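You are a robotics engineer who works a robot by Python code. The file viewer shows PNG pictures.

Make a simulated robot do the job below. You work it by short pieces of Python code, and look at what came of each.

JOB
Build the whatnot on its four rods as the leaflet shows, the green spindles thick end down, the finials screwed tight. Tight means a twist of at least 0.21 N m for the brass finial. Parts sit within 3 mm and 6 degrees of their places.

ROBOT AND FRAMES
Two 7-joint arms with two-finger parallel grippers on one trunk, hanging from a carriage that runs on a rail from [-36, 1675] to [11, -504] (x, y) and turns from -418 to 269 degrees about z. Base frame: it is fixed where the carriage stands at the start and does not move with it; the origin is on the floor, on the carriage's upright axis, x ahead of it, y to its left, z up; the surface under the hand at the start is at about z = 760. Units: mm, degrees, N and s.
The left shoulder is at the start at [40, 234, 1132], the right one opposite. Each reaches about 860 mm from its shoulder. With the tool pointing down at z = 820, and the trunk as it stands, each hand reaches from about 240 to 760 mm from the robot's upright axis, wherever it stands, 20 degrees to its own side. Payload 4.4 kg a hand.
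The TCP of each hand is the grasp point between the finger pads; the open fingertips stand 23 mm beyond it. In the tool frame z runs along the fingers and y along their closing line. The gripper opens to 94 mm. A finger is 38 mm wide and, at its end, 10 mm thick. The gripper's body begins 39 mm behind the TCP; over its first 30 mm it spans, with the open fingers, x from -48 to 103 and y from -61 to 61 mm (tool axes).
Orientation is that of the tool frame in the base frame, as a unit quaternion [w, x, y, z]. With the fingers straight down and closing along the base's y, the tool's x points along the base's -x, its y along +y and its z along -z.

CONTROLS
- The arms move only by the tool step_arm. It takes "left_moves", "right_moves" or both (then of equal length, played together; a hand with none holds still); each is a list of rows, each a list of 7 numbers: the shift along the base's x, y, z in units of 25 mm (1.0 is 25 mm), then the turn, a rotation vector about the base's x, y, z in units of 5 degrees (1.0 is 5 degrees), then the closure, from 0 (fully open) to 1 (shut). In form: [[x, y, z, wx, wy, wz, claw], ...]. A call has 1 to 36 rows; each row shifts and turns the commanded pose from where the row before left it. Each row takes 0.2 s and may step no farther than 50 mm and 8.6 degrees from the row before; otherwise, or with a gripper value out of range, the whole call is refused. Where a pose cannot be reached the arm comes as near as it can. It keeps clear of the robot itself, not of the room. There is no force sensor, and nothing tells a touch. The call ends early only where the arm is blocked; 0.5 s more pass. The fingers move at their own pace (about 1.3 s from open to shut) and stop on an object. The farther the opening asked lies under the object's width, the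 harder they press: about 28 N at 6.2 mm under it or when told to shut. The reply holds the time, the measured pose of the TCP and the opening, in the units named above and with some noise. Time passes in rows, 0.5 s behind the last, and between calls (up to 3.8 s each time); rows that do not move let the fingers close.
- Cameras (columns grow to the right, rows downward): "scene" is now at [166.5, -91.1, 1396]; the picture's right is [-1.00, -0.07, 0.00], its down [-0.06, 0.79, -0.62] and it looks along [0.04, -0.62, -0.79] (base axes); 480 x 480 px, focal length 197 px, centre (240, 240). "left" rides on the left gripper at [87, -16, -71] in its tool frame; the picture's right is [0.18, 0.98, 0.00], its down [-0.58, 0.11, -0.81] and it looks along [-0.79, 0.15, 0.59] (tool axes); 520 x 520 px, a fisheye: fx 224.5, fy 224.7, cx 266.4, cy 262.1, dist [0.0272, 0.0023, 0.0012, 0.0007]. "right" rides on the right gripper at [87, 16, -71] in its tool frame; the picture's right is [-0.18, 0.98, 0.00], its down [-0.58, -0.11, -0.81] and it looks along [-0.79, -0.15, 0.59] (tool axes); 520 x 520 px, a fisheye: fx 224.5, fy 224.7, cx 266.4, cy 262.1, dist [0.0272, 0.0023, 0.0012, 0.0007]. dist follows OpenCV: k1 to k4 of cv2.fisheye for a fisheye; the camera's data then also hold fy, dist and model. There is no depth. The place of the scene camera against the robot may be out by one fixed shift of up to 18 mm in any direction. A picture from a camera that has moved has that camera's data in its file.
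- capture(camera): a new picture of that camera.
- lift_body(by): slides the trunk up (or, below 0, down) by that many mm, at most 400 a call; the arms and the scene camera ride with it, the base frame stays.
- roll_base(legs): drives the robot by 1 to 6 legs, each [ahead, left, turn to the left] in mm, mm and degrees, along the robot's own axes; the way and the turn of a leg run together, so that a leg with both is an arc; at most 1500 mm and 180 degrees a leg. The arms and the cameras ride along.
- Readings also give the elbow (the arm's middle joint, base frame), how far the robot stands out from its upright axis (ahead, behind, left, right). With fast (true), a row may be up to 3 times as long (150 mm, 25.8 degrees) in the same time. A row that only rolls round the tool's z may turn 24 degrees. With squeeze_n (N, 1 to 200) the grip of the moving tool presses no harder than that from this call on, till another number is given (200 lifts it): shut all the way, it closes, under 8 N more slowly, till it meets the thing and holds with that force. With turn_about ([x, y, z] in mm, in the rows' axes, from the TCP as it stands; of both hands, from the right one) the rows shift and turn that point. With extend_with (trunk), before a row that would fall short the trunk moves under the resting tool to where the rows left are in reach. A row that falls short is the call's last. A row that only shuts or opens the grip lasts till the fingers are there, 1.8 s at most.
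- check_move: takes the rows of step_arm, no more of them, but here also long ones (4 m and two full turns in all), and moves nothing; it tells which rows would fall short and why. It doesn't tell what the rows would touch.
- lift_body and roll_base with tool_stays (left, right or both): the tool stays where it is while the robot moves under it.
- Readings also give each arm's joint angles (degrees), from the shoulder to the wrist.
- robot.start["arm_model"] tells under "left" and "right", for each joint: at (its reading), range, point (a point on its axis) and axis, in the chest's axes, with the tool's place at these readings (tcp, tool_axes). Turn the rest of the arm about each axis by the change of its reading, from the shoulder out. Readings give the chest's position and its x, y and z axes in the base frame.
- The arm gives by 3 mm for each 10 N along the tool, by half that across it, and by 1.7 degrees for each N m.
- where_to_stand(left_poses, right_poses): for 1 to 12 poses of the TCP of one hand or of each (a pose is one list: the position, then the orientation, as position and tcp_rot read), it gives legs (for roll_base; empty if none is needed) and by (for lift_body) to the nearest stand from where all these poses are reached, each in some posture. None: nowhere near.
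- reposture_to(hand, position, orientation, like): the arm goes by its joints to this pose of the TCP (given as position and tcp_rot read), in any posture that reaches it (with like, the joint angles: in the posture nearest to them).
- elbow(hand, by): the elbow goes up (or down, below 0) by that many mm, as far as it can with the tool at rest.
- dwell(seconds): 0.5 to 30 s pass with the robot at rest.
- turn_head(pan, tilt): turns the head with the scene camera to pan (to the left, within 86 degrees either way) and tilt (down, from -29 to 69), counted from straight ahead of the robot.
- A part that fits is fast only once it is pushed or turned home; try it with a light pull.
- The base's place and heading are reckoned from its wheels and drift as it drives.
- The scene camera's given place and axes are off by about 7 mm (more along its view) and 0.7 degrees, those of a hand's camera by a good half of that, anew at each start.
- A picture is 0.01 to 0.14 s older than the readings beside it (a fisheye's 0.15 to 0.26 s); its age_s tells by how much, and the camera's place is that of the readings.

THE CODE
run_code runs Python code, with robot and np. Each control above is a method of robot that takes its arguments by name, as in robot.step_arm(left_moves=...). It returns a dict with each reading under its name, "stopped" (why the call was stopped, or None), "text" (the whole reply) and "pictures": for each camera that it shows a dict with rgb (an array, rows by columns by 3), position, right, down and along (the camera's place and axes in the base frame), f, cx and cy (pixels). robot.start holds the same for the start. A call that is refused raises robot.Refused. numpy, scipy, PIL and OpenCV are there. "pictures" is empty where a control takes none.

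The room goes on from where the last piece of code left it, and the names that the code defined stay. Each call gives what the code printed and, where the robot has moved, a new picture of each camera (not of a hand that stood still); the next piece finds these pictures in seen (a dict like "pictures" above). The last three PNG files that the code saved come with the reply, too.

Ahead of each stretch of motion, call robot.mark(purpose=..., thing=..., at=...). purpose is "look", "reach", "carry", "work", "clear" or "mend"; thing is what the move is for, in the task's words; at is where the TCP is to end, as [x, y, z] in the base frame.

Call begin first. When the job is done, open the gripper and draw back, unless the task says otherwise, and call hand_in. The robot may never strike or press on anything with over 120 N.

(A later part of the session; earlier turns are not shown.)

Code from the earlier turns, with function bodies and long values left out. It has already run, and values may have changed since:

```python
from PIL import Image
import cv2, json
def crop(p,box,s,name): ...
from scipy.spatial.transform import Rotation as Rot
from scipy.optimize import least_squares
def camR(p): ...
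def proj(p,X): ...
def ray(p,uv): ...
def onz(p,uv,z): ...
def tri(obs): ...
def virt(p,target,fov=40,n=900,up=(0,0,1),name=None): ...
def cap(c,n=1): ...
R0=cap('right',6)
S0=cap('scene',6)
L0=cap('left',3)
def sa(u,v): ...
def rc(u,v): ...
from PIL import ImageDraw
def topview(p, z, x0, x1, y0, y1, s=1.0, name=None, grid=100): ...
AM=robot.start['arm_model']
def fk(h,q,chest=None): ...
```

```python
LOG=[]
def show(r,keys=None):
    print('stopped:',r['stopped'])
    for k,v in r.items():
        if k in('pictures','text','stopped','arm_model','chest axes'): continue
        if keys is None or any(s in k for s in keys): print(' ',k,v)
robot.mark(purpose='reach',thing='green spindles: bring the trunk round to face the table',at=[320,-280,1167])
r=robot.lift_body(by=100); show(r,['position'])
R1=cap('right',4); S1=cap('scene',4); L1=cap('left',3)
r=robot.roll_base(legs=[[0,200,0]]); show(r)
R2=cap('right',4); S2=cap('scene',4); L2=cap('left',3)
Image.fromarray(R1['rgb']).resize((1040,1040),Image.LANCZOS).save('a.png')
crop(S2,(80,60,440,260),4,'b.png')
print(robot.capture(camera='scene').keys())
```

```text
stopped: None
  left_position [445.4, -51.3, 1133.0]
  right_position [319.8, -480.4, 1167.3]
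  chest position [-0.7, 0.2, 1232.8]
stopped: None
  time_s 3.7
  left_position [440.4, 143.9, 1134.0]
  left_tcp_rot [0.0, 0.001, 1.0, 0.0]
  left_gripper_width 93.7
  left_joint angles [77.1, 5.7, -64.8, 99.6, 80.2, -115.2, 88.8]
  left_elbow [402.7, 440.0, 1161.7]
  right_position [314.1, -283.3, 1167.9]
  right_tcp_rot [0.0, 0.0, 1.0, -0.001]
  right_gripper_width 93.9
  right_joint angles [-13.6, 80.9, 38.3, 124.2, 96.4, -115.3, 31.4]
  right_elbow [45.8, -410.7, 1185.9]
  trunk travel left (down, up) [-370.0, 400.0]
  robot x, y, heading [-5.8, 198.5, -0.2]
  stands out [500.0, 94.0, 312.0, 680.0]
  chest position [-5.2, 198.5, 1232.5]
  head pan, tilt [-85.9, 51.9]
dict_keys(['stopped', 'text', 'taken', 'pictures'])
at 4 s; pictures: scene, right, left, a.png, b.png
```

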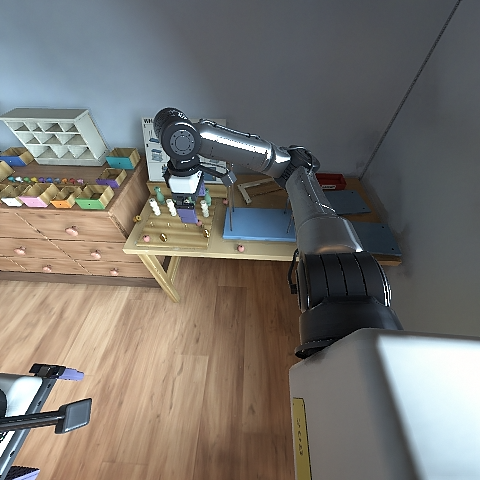

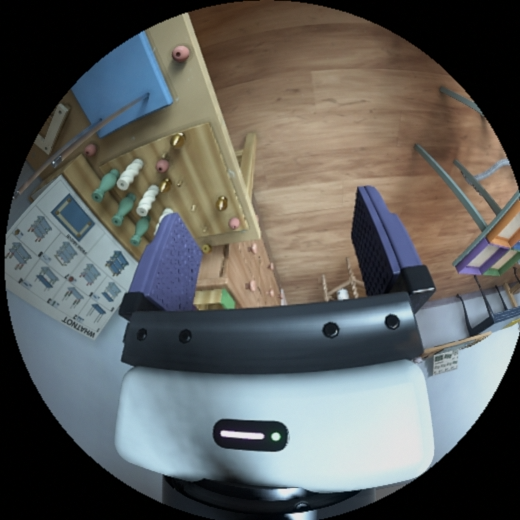

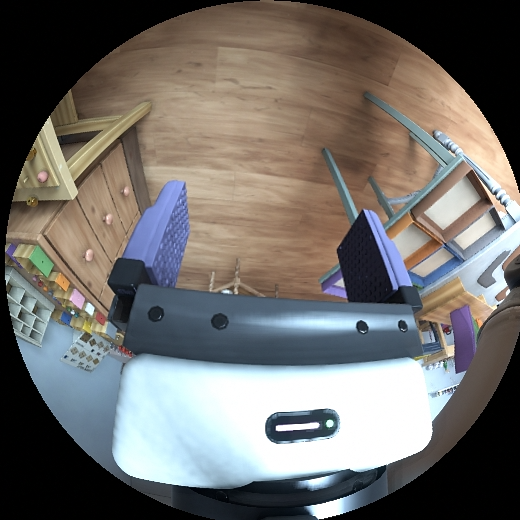

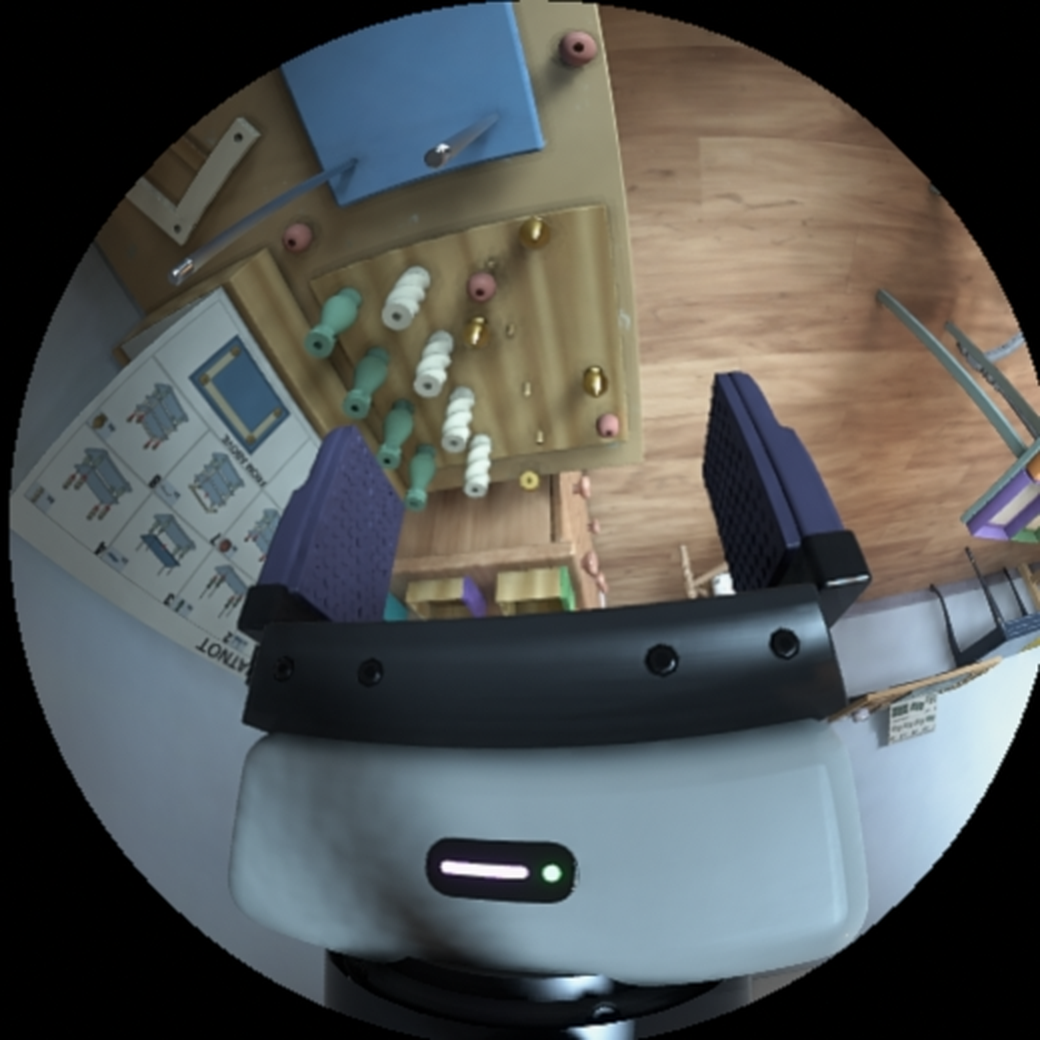

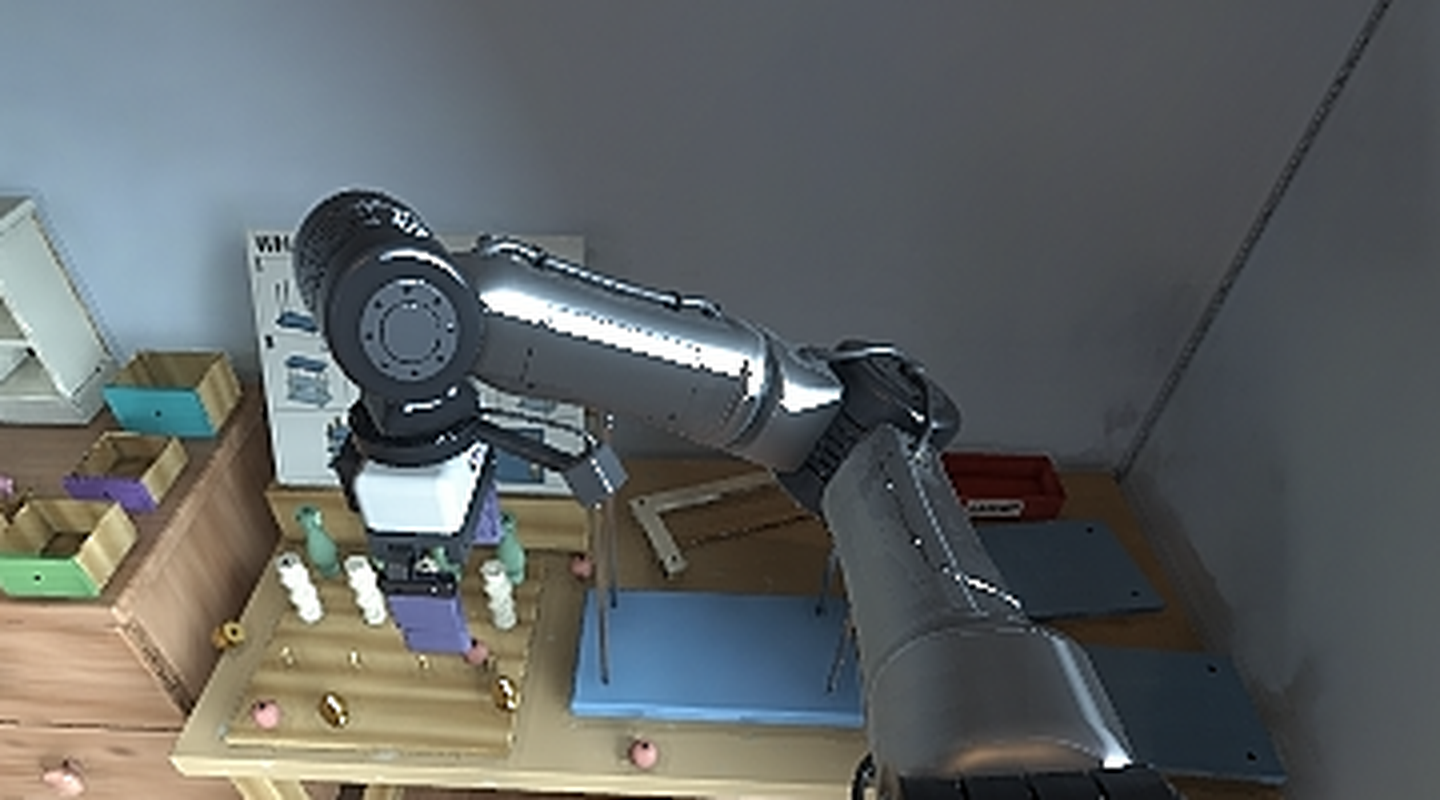

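```python
def q2R(q): return Rot.from_quat([q[1],q[2],q[3],q[0]]).as_matrix()
def R2q(R):
    q=Rot.from_matrix(R).as_quat(); return [float(q[3]),float(q[0]),float(q[1]),float(q[2])]
def Rz(a): return Rot.from_euler('z',a,degrees=True).as_matrix()
def toolR(z,x):
    z=np.array(z,float); z/=np.linalg.norm(z); x=np.array(x,float); x=x-z*(x@z); x/=np.linalg.norm(x)
    return np.array([x,np.cross(z,x),z]).T
def ik(h,pos,R,chest,q0,w=0.02,elb=None,we=0.02,margin=3):
    rg=np.array(AM[h]['range']); lo=rg[:,0]+margin; hi=rg[:,1]-margin
    q0=np.clip(np.array(q0,float),lo+1e-3,hi-1e-3)
    def f(q):
        p,Rr,pts,_=fk(h,q,chest)
        e=[p-pos,Rot.from_matrix(Rr@R.T).as_rotvec()*200,w*(q-q0)]
        if elb is not None: e.append(we*(pts[3]-elb))
        return np.concatenate(e)
    s=least_squares(f,q0,bounds=(lo,hi)); e=s.fun
    return s.x,np.linalg.norm(e[:3]),np.degrees(np.linalg.norm(e[3:6])/200)
def chest_of(r): return (np.array(r['chest position'],float),np.array(r['chest axes'],float).T)
last=r
ch=chest_of(r); print(ch)
for xs in ([0,-1,0],[0,1,0]):
  for q0 in ([-30,10,0,120,90,0,0],[-30,10,0,120,0,0,90],[-30,10,0,120,0,0,-90]):
    pos=ch[0]+ch[1]@np.array([350,-234,-230]); R=ch[1]@toolR([1,0,0],xs)
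    q,e1,e2=ik('right',pos,R,ch,q0); print(xs,q,e1,e2,fk('right',q,ch)[2][3])
crop(R2,(10,0,290,280),4,'a.png')
crop(R1,(70,0,340,270),4,'b.png')
```

```text
(array([  -5.2,  198.5, 1232.5]), array([[ 1.,  0.,  0.],
       [-0.,  1., -0.],
       [-0.,  0.,  1.]]))
[0, -1, 0] [-29.62   3.89  -2.18 141.   -12.36 -18.7  -76.18] 15.210602185060877 3.0943314519353953 [-123.23  -59.68  892.03]
[0, -1, 0] [-24.25  31.19 -19.25 141.   -56.42 -38.39 -20.96] 15.194438438798965 3.0945903196346722 [ -72.96 -220.71  923.2 ]
[0, -1, 0] [-29.67   2.28  -1.3  141.    -7.41 -18.39 -81.75] 15.21130865551907 3.094874967779021 [-123.75  -49.63  891.72]
[0, 1, 0] [-27.2   21.93 -12.72 141.   131.25  29.83 -32.64] 15.145336868372725 3.0859838745853603 [ -98.83 -168.99  907.11]
[0, 1, 0] [-29.67   2.25  -1.33 141.    -7.45 -18.4   98.24] 15.151768855951556 3.083661012307358 [-123.78  -49.42  891.73]
[0, 1, 0] [  38.76   61.22  -97.89  141.    -61.07  -88.25 -169.  ] 15.170271589705713 3.086043923128872 [ 160.15 -349.46 1067.71]
at 4 s; pictures: a.png, b.png
```

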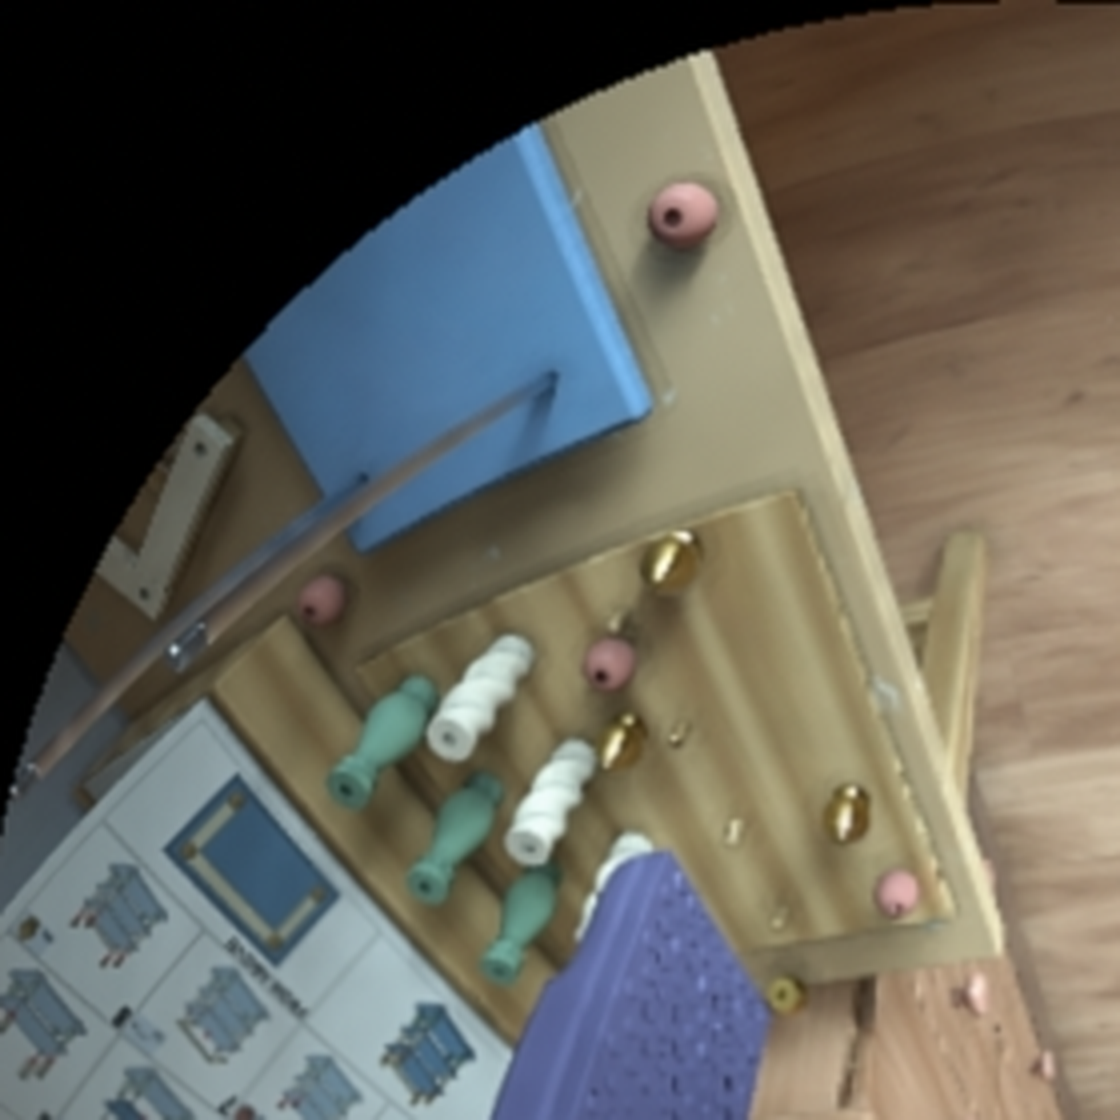

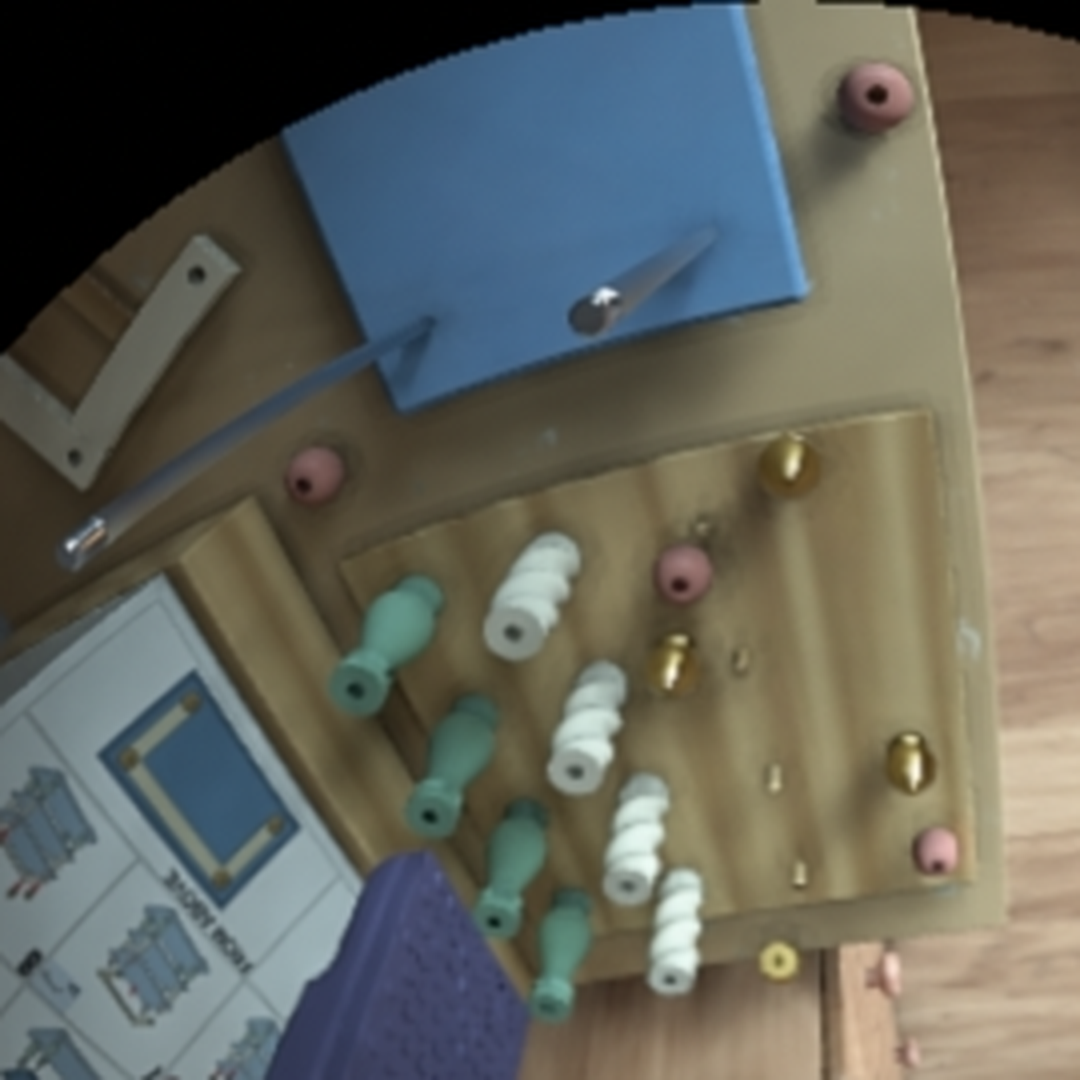

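```python
def cu(x0,y0,s): return lambda u,v:[x0+u/s-0.5,y0+v/s-0.5]
c1=cu(70,0,4); c2=cu(10,0,4); c0=cu(0,0,3)
F={'g1':[(417,613),(357,690),(346,789)],'g2':[None,(430,817),(426,886)],'g3':[None,(495,922),(498,967)],'g4':[(605,853),(550,1007),None],
'w1':[(551,567),(513,633),(449,738)],'w2':[(612,680),(575,772),(528,847)],'w3':[(664,767),(627,886),None],'w4':[(705,833),(669,980),None],
'bA':[(886,53),(877,94),(672,216)],'bB':[(370,424),(303,484),(308,610)],'bC':[(704,510),(680,584),(602,676)],'bD':[(928,737),(937,866),(897,908)],
'f4':[(794,802),(778,961),(784,993)],'rodFL':[(490,385),(588,317),(174,657)],'rodBL':[(40,643),(68,555),None],
'footFL':[(724,190),(712,233),(552,378)],'footBL':[(467,275),(432,321),(362,480)],'railh1':[(263,241),(196,274),(201,448)],'railh2':[(181,401),(75,457),(144,594)],
'baseBL':[(445,358),(403,411),(362,549)],'trayFR':[(932,352),(931,412),(797,492)],'trayBR':[(409,487),(341,566),(357,670)],'tableFL':[(982,768),(1003,922),(990,950)],
'f1':[(801,403),(790,465),(671,563)],'f2':[(699,577),(672,668),(620,744)],'f3':[(906,655),(910,765),(847,814)],'stand':[(331,430),(250,495),(286,617)],'standtop':[(263,495),(178,556),(213,686)]}
M0={}
for n,v in F.items():
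    obs=[(p,c(*uv)) for p,c,uv in zip([R0,R1,R2],[c0,c1,c2],v) if uv]
    X,e=tri(obs); M0[n]=X; print(n,X,np.abs(e).max())
pos=ch[0]+ch[1]@np.array([385,-234,-240]); R=ch[1]@toolR([1,0,0],[0,-1,0])
q,e1,e2=ik('right',pos,R,ch,[-25,10,0,130,0,0,-90]); print(q,e1,e2,fk('right',q,ch)[2][3])
q0=np.array(last['right_joint angles'])
for t in np.linspace(0,1,8):
    p,Rr,pts,_=fk('right',q0+(q-q0)*t,ch); print(p,pts[3],pts[5],Rr[:,2])
```

```text
g1 [ 396.8  -712.16  865.95] 0.8
g2 [ 484.1  -711.34  863.96] 0.3
g3 [ 568.24 -708.29  864.55] 0.8
g4 [ 650.36 -703.74  869.89] 0.2
w1 [ 395.93 -626.68  855.85] 0.9
w2 [ 484.07 -626.74  853.24] 0.9
w3 [ 562.32 -620.66  862.24] 0.3
w4 [ 654.   -621.34  857.04] 0.3
bA [ 195.71 -421.15  783.19] 0.6
bB [ 304.09 -735.47  784.71] 0.9
bC [ 417.81 -556.43  792.44] 0.6
bD [ 644.83 -439.28  792.33] 0.8
f4 [ 731.9  -565.01  779.69] 0.5
rodFL [ 247.12 -502.81 1064.63] 4.9
rodBL [ 248.99 -630.4  1067.25] 0.2
footFL [ 246.97 -500.99  797.53] 1.1
footBL [ 248.53 -629.47  801.95] 0.7
railh1 [ 176.41 -742.4   783.19] 0.9
railh2 [ 228.74 -861.22  785.96] 0.6
baseBL [ 286.02 -664.68  790.96] 1.3
trayFR [ 355.7  -415.22  761.  ] 0.4
trayBR [ 361.47 -750.08  762.71] 0.7
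tableFL [ 728.11 -390.51  768.05] 0.8
f1 [ 367.83 -489.57  782.09] 0.8
f2 [ 472.48 -576.71  780.79] 0.4
f3 [ 564.63 -450.26  782.07] 0.5
stand [ 303.52 -790.39  752.57] 0.7
standtop [ 302.41 -786.79  840.23] 0.4
[-23.89   0.72  -0.46 139.98  -1.61 -26.11 -88.08] 0.002938787657679947 0.0015673223482517435 [-88.7  -39.99 877.32]
[ 314.05 -282.85 1167.32] [  47.93 -408.84 1187.51] [ 313.99 -282.42 1329.32] [-0. -0. -1.]
[ 340.45 -274.88 1088.39] [  28.87 -392.52 1113.75] [ 308.98 -288.86 1246.69] [ 0.19  0.09 -0.98]
[ 360.89 -253.4  1021.78] [   7.22 -360.99 1045.68] [ 297.74 -276.04 1169.23] [ 0.39  0.14 -0.91]
[ 375.55 -219.58  972.25] [ -15.69 -315.53  986.27] [ 282.12 -246.13 1101.9 ] [ 0.58  0.16 -0.8 ]
[ 384.77 -176.29  943.63] [ -38.35 -258.05  938.06] [ 264.26 -202.58 1048.66] [ 0.74  0.16 -0.65]
[ 388.67 -127.94  938.01] [ -59.13 -191.    903.06] [ 246.29 -149.76 1012.15] [ 0.88  0.13 -0.46]
[386.98 -79.66 955.15] [ -76.42 -117.25  882.59] [230.12 -92.55 993.52] [ 0.97  0.08 -0.24]
[379.26 -36.25 992.37] [-88.7  -39.99 877.32] [217.26 -35.97 992.44] [ 1. -0. -0.]
at 4 s; pictures: none, as the robot has not moved
```

```python
robot.mark(purpose='reach',thing='shelves: right arm folded in, ready for them',at=[float(v) for v in pos])
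r=robot.reposture_to(hand='right',position=[float(v) for v in pos],orientation=R2q(R),like=[float(v) for v in q]); show(r,['right','stands'])
if r['stopped'] is None and r['stands out'][3]<400:
    robot.mark(purpose='reach',thing='green spindles: face the table',at=[-60,-247,1134])
    r=robot.roll_base(legs=[[0,0,-90]]); show(r)
    robot.mark(purpose='look',thing='whatnot parts on the table',at=[-60,-247,1134])
    r=robot.turn_head(pan=8,tilt=48); show(r,['head'])
last=r
S3=cap('scene',4); R3=cap('right',4); L3=cap('left',4)
crop(S3,(60,90,420,300),4,'a.png')
```

```text
stopped: None
  right_position [378.2, -35.1, 994.1]
  right_tcp_rot [-0.5, 0.5, -0.499, 0.501]
  right_gripper_width 93.9
  right_joint angles [31.0, 60.8, -82.9, 140.0, -53.8, -80.7, 6.6]
  right_elbow [145.2, -348.0, 1055.1]
  stands out [500.0, 94.0, 311.0, 614.0]
at 8 s; pictures: scene, right, a.png
```

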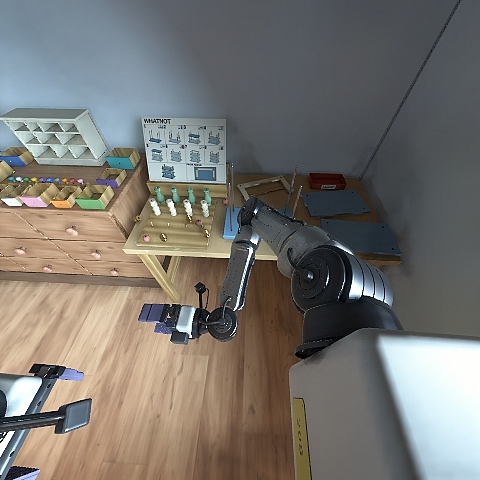

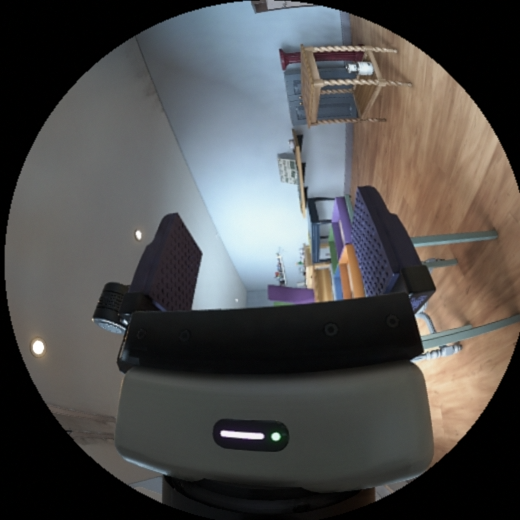

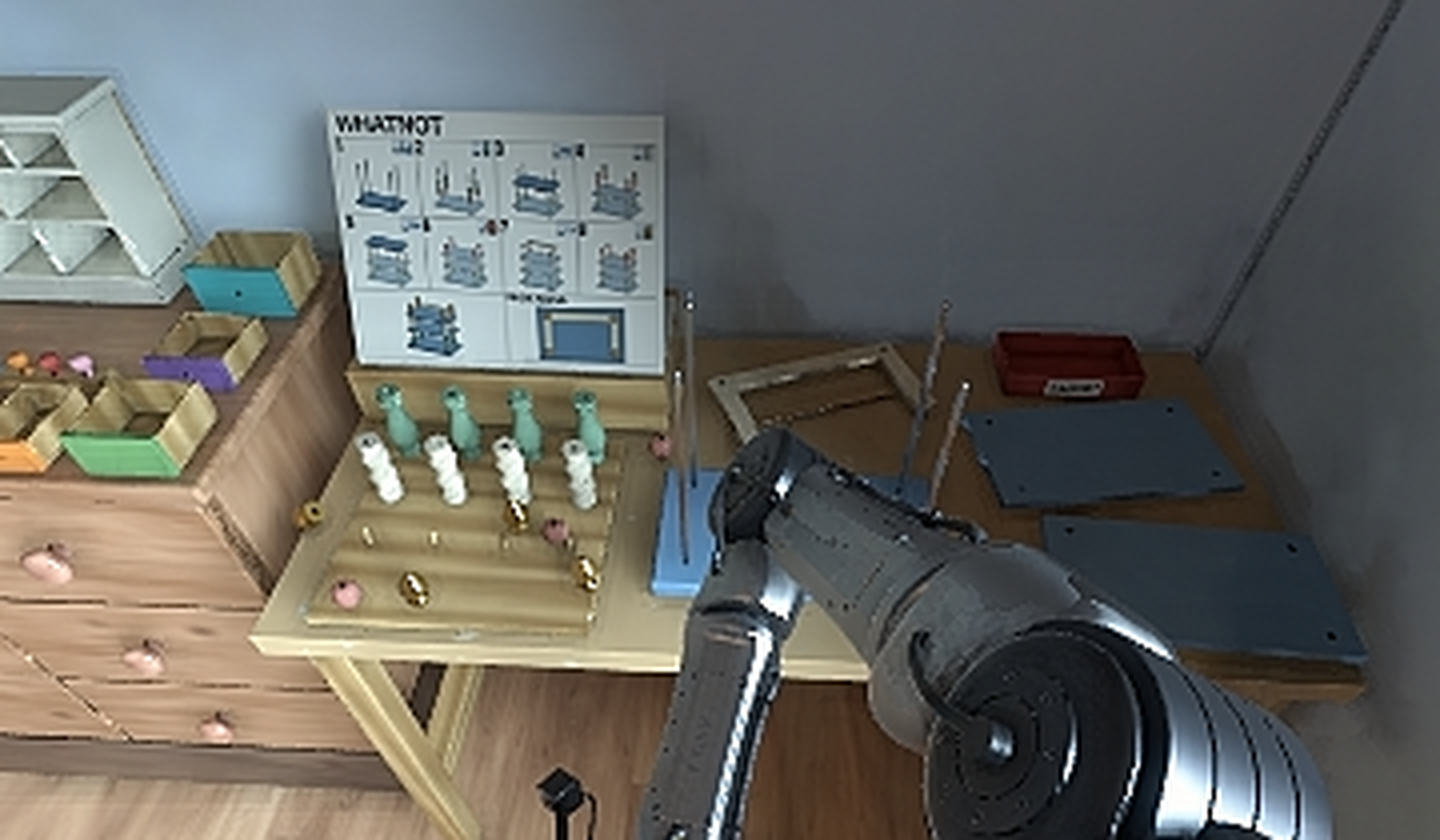

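```python
r=robot.elbow(hand='right',by=-175); show(r,['right','stands']); print(r['text'][:300])
last=r
S4=cap('scene',4)
crop(S4,(120,90,420,300),5,'a.png')
```

```text
stopped: None
  right_position [378.0, -34.5, 992.4]
  right_tcp_rot [-0.499, 0.499, -0.501, 0.501]
  right_gripper_width 93.9
  right_joint angles [-23.1, 13.0, -7.7, 140.0, -25.6, -29.4, -58.4]
  right_elbow [-79.5, -120.2, 883.3]
  stands out [500.0, 151.0, 312.0, 377.0]
time_s: 10.5
left_position: [440.8, 145.4, 1133.6]
left_tcp_rot: [0.0, 0.001, 1.0, 0.0]
left_gripper_width: 93.7
left_joint angles: [77.1, 5.8, -64.8, 99.6, 80.3, -115.2, 88.8]
left_elbow: [406.7, 442.3, 1161.8]
right_position: [378.0, -34.5, 992.4]
right_tcp_rot: [-0.499, 0.499, -0.501, 0.501]
righ
at 10 s; pictures: scene, a.png
```

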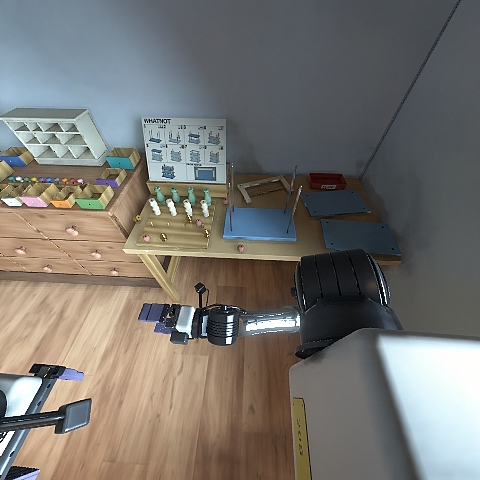

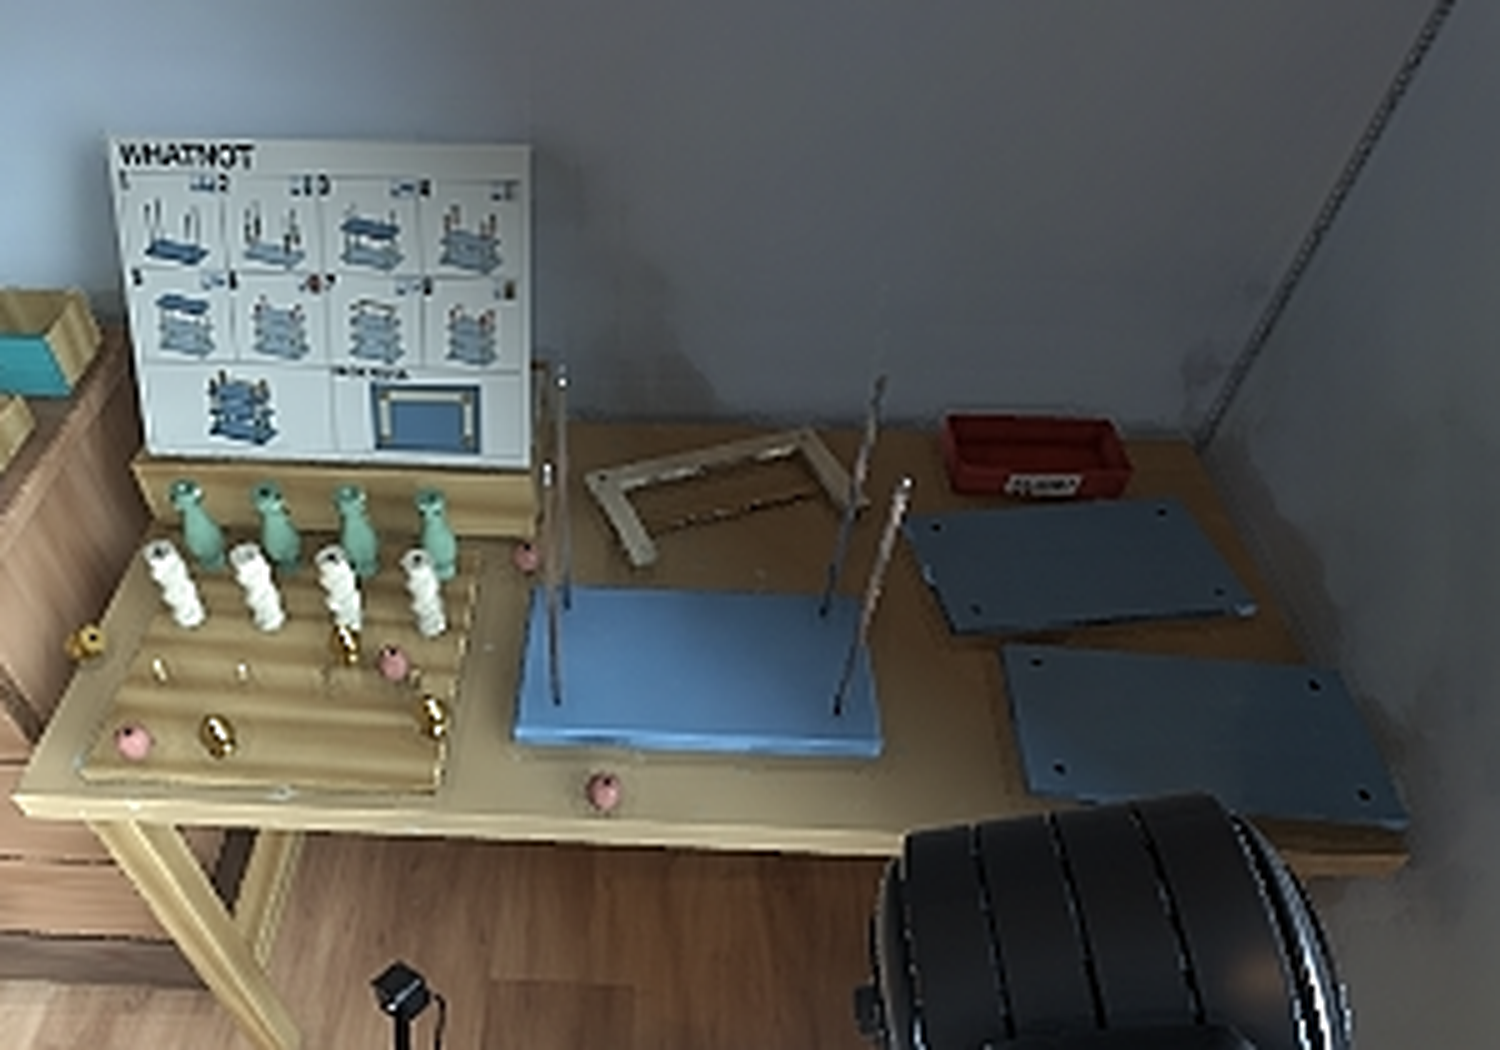

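```python
robot.mark(purpose='reach',thing='green spindles: face the table',at=[-60,-247,1134])
r=robot.roll_base(legs=[[0,0,-90]]); show(r,['robot'])
robot.mark(purpose='look',thing='whatnot parts on the table',at=[-60,-247,1134])
r=robot.turn_head(pan=10,tilt=50); show(r)
last=r
S5=cap('scene',4); R5=cap('right',4); L5=cap('left',4)
print({k:v for k,v in S5.items() if k!='rgb'})
crop(S5,(60,70,420,280),4,'a.png')
Image.fromarray(R5['rgb']).resize((1040,1040),Image.LANCZOS).save('b.png')
Image.fromarray(L5['rgb']).resize((1040,1040),Image.LANCZOS).save('c.png')
```

```text
stopped: None
  robot x, y, heading [-4.8, 196.9, -90.6]
stopped: None
  time_s 16.9
  left_position [-59.1, -247.9, 1135.4]
  left_tcp_rot [0.0, 0.709, 0.705, 0.0]
  left_gripper_width 93.7
  left_joint angles [77.1, 5.7, -64.8, 99.6, 80.3, -115.2, 88.8]
  left_elbow [237.5, -212.0, 1163.0]
  right_position [-240.0, -185.5, 992.8]
  right_tcp_rot [0.002, -0.003, -0.707, 0.708]
  right_gripper_width 93.9
  right_joint angles [-23.1, 13.1, -7.8, 140.0, -25.7, -29.4, -58.2]
  right_elbow [-319.2, 270.9, 884.3]
  trunk travel left (down, up) [-370.0, 400.0]
  robot x, y, heading [-4.8, 196.9, -90.6]
  stands out [500.0, 151.0, 311.0, 378.0]
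  chest position [-5.1, 198.1, 1232.3]
  head pan, tilt [10.0, 50.1]
{'position': array([  10.1,  -54.8, 1500. ]), 'right': array([-0.99, -0.17,  0.  ]), 'down': array([-0.13,  0.76, -0.64]), 'along': array([ 0.11, -0.63, -0.77]), 'f': 197.3, 'cx': 240.0, 'cy': 240.0, 'age_s': 0.095}
at 17 s; pictures: scene, right, left, a.png, b.png, c.png
```

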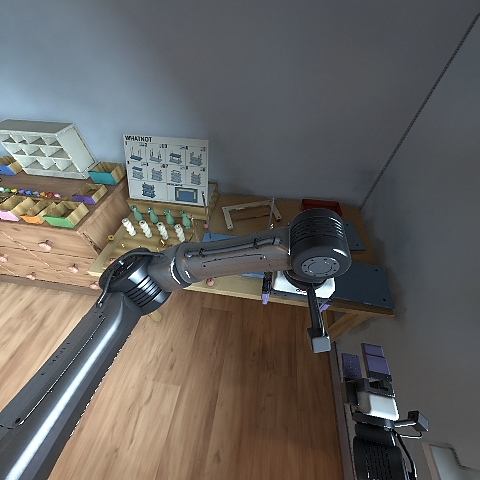

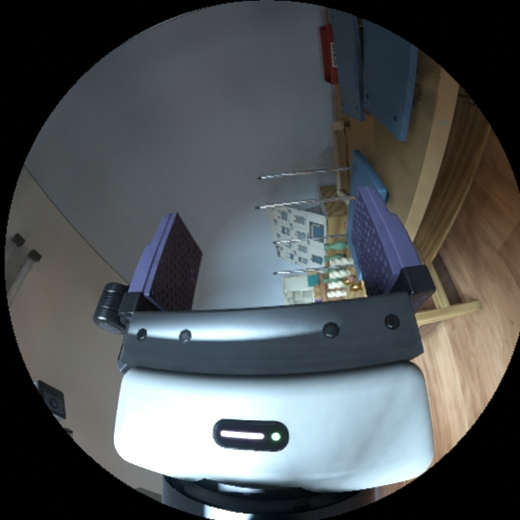

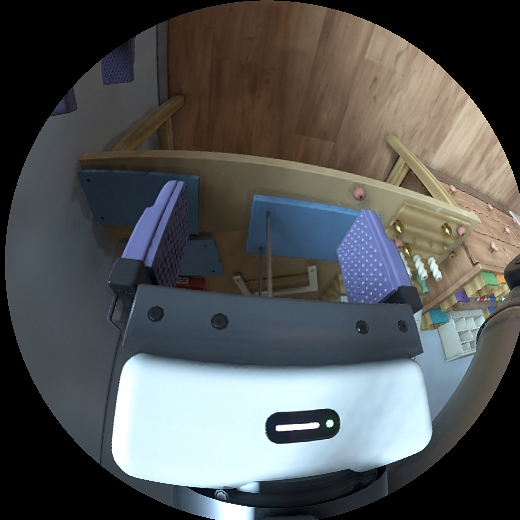

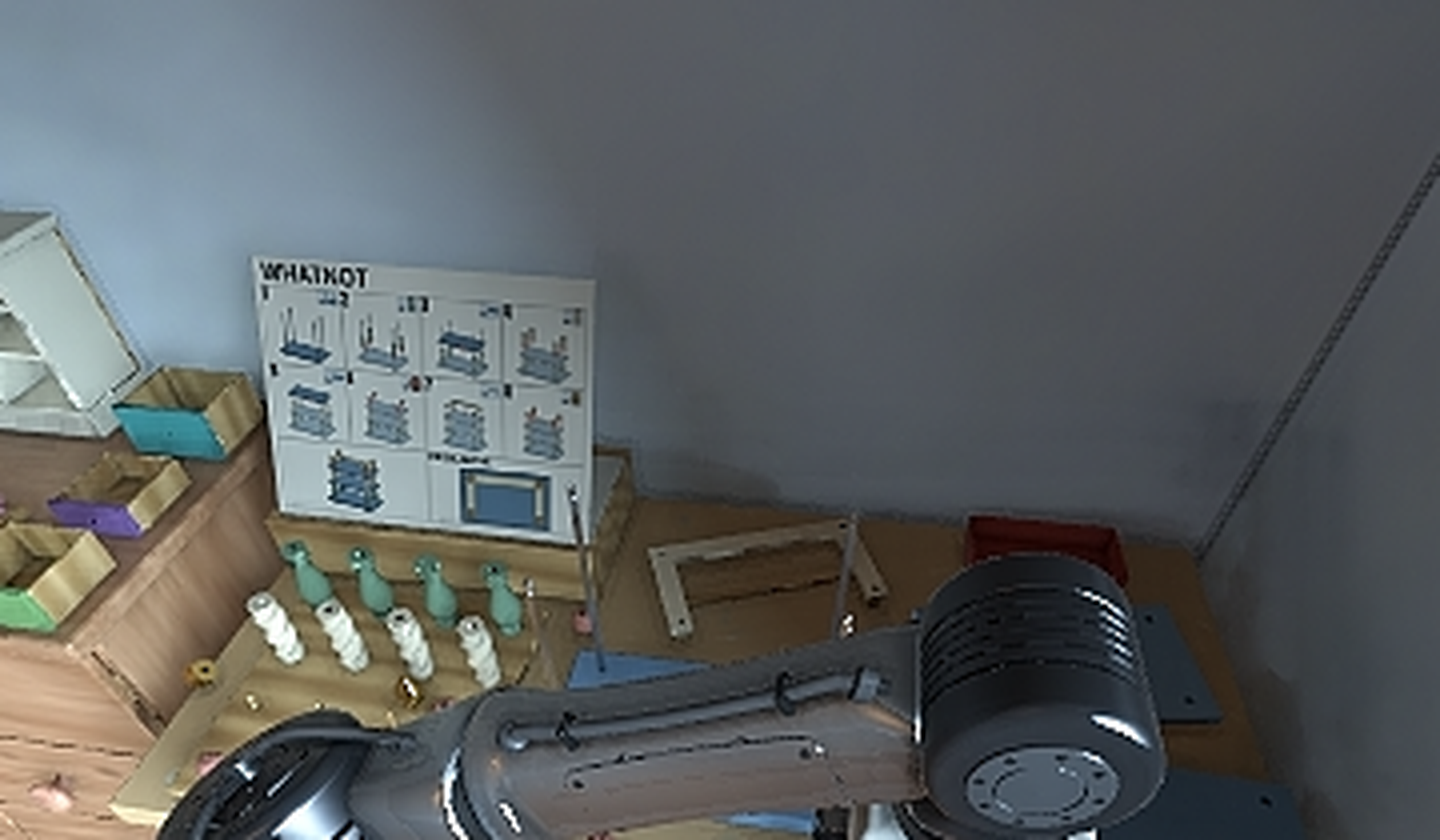

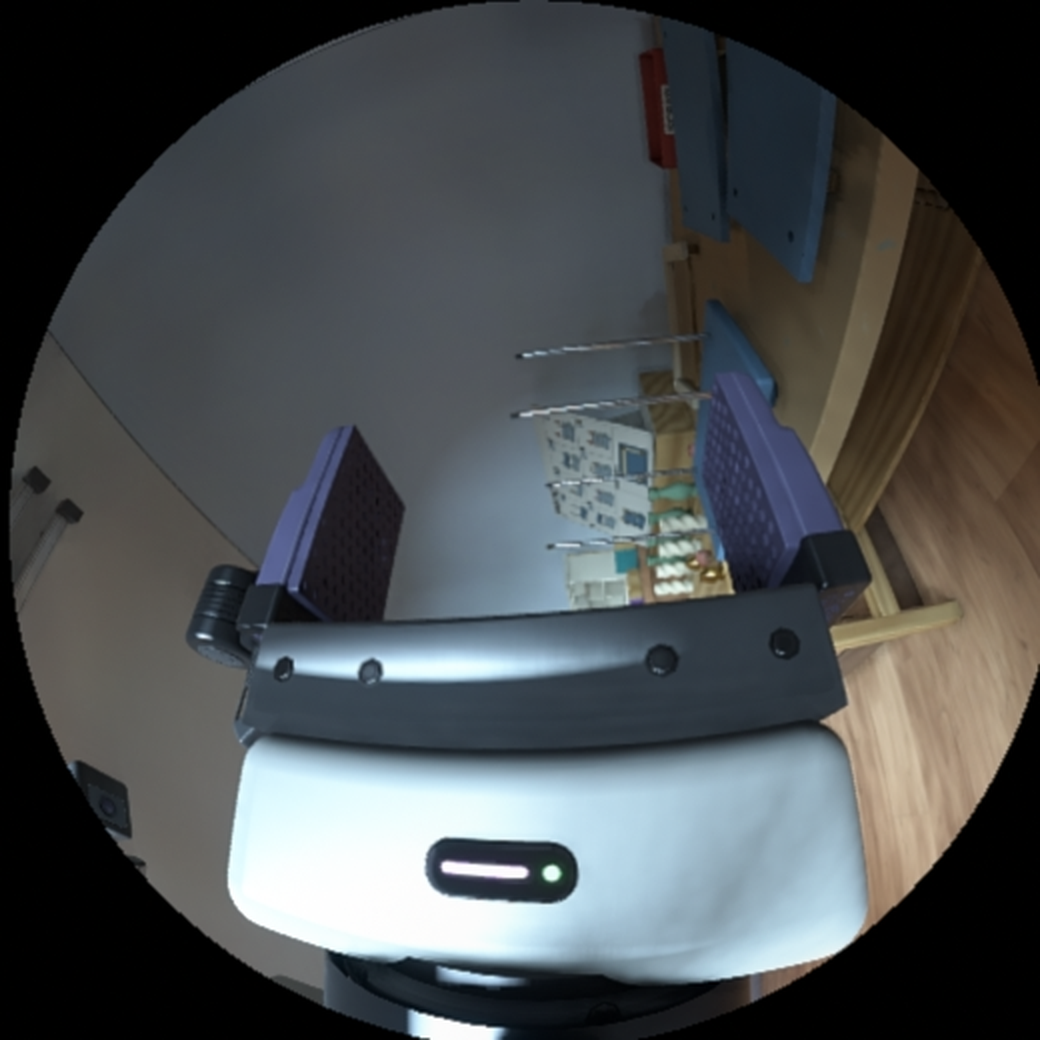

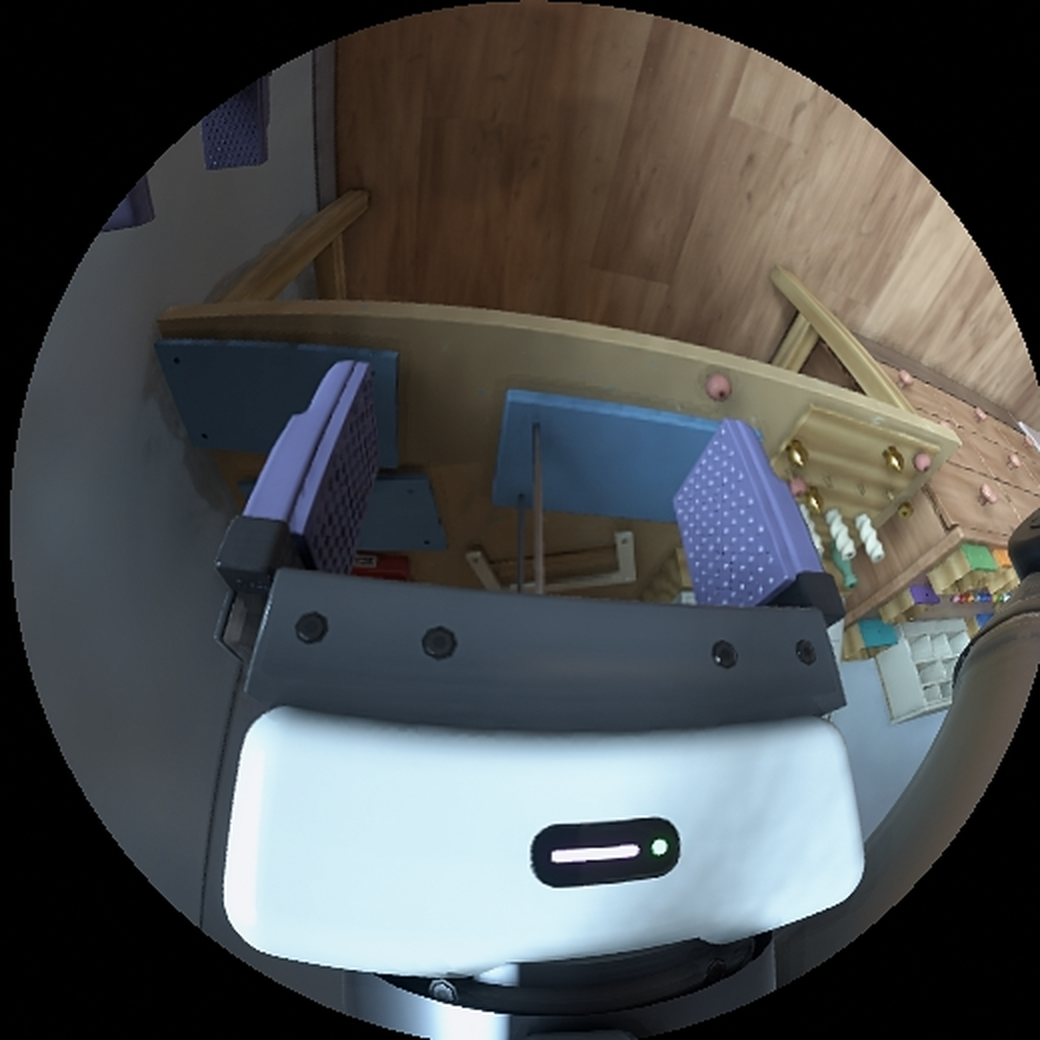

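```python
def planeview(p,O,ex,ey,a0,a1,b0,b1,s=4,name=None,grid=20):
    W=int((a1-a0)*s);H=int((b1-b0)*s)
    u,v=np.meshgrid(np.arange(W),np.arange(H)); X=np.asarray(O)+(a0+u/s)[...,None]*np.asarray(ex)+(b1-v/s)[...,None]*np.asarray(ey)
    uv=proj(p,X); im=cv2.remap(np.asarray(p['rgb']),uv[...,0].astype('f4'),uv[...,1].astype('f4'),cv2.INTER_CUBIC)
    I=Image.fromarray(im);D=ImageDraw.Draw(I)
    if grid:
        for x in np.arange(np.ceil(a0/grid)*grid,a1,grid):
            D.text(((x-a0)*s+2,2),str(int(x)),fill=(255,255,0))
            for y in np.arange(np.ceil(b0/grid)*grid,b1,grid):
                a,b=(x-a0)*s,(b1-y)*s; D.line([a-2,b,a+2,b],fill=(255,0,0)); D.line([a,b-2,a,b+2],fill=(255,0,0))
        for y in np.arange(np.ceil(b0/grid)*grid,b1,grid): D.text((2,(b1-y)*s+2),str(int(y)),fill=(255,255,0))
    if name: I.save(name)
    return I
Rt=q2R([-0.499,0.499,-0.501,0.501]); 
planeview(S4,[378.0,-34.5,992.4],Rt[:,2],Rt[:,0],-260,80,-90,140,4,'a.png')
Rt=q2R([0.0,-0.001,1.0,-0.001])
planeview(S0,[319.6,-480.4,1067.3],Rt[:,0],-Rt[:,2],-120,160,-80,260,3,'b.png')
Rt=q2R(last['left_tcp_rot'])
crop(S5,(250,200,440,470),4,'c.png')
```

```text
at 17 s; pictures: a.png, b.png, c.png
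```

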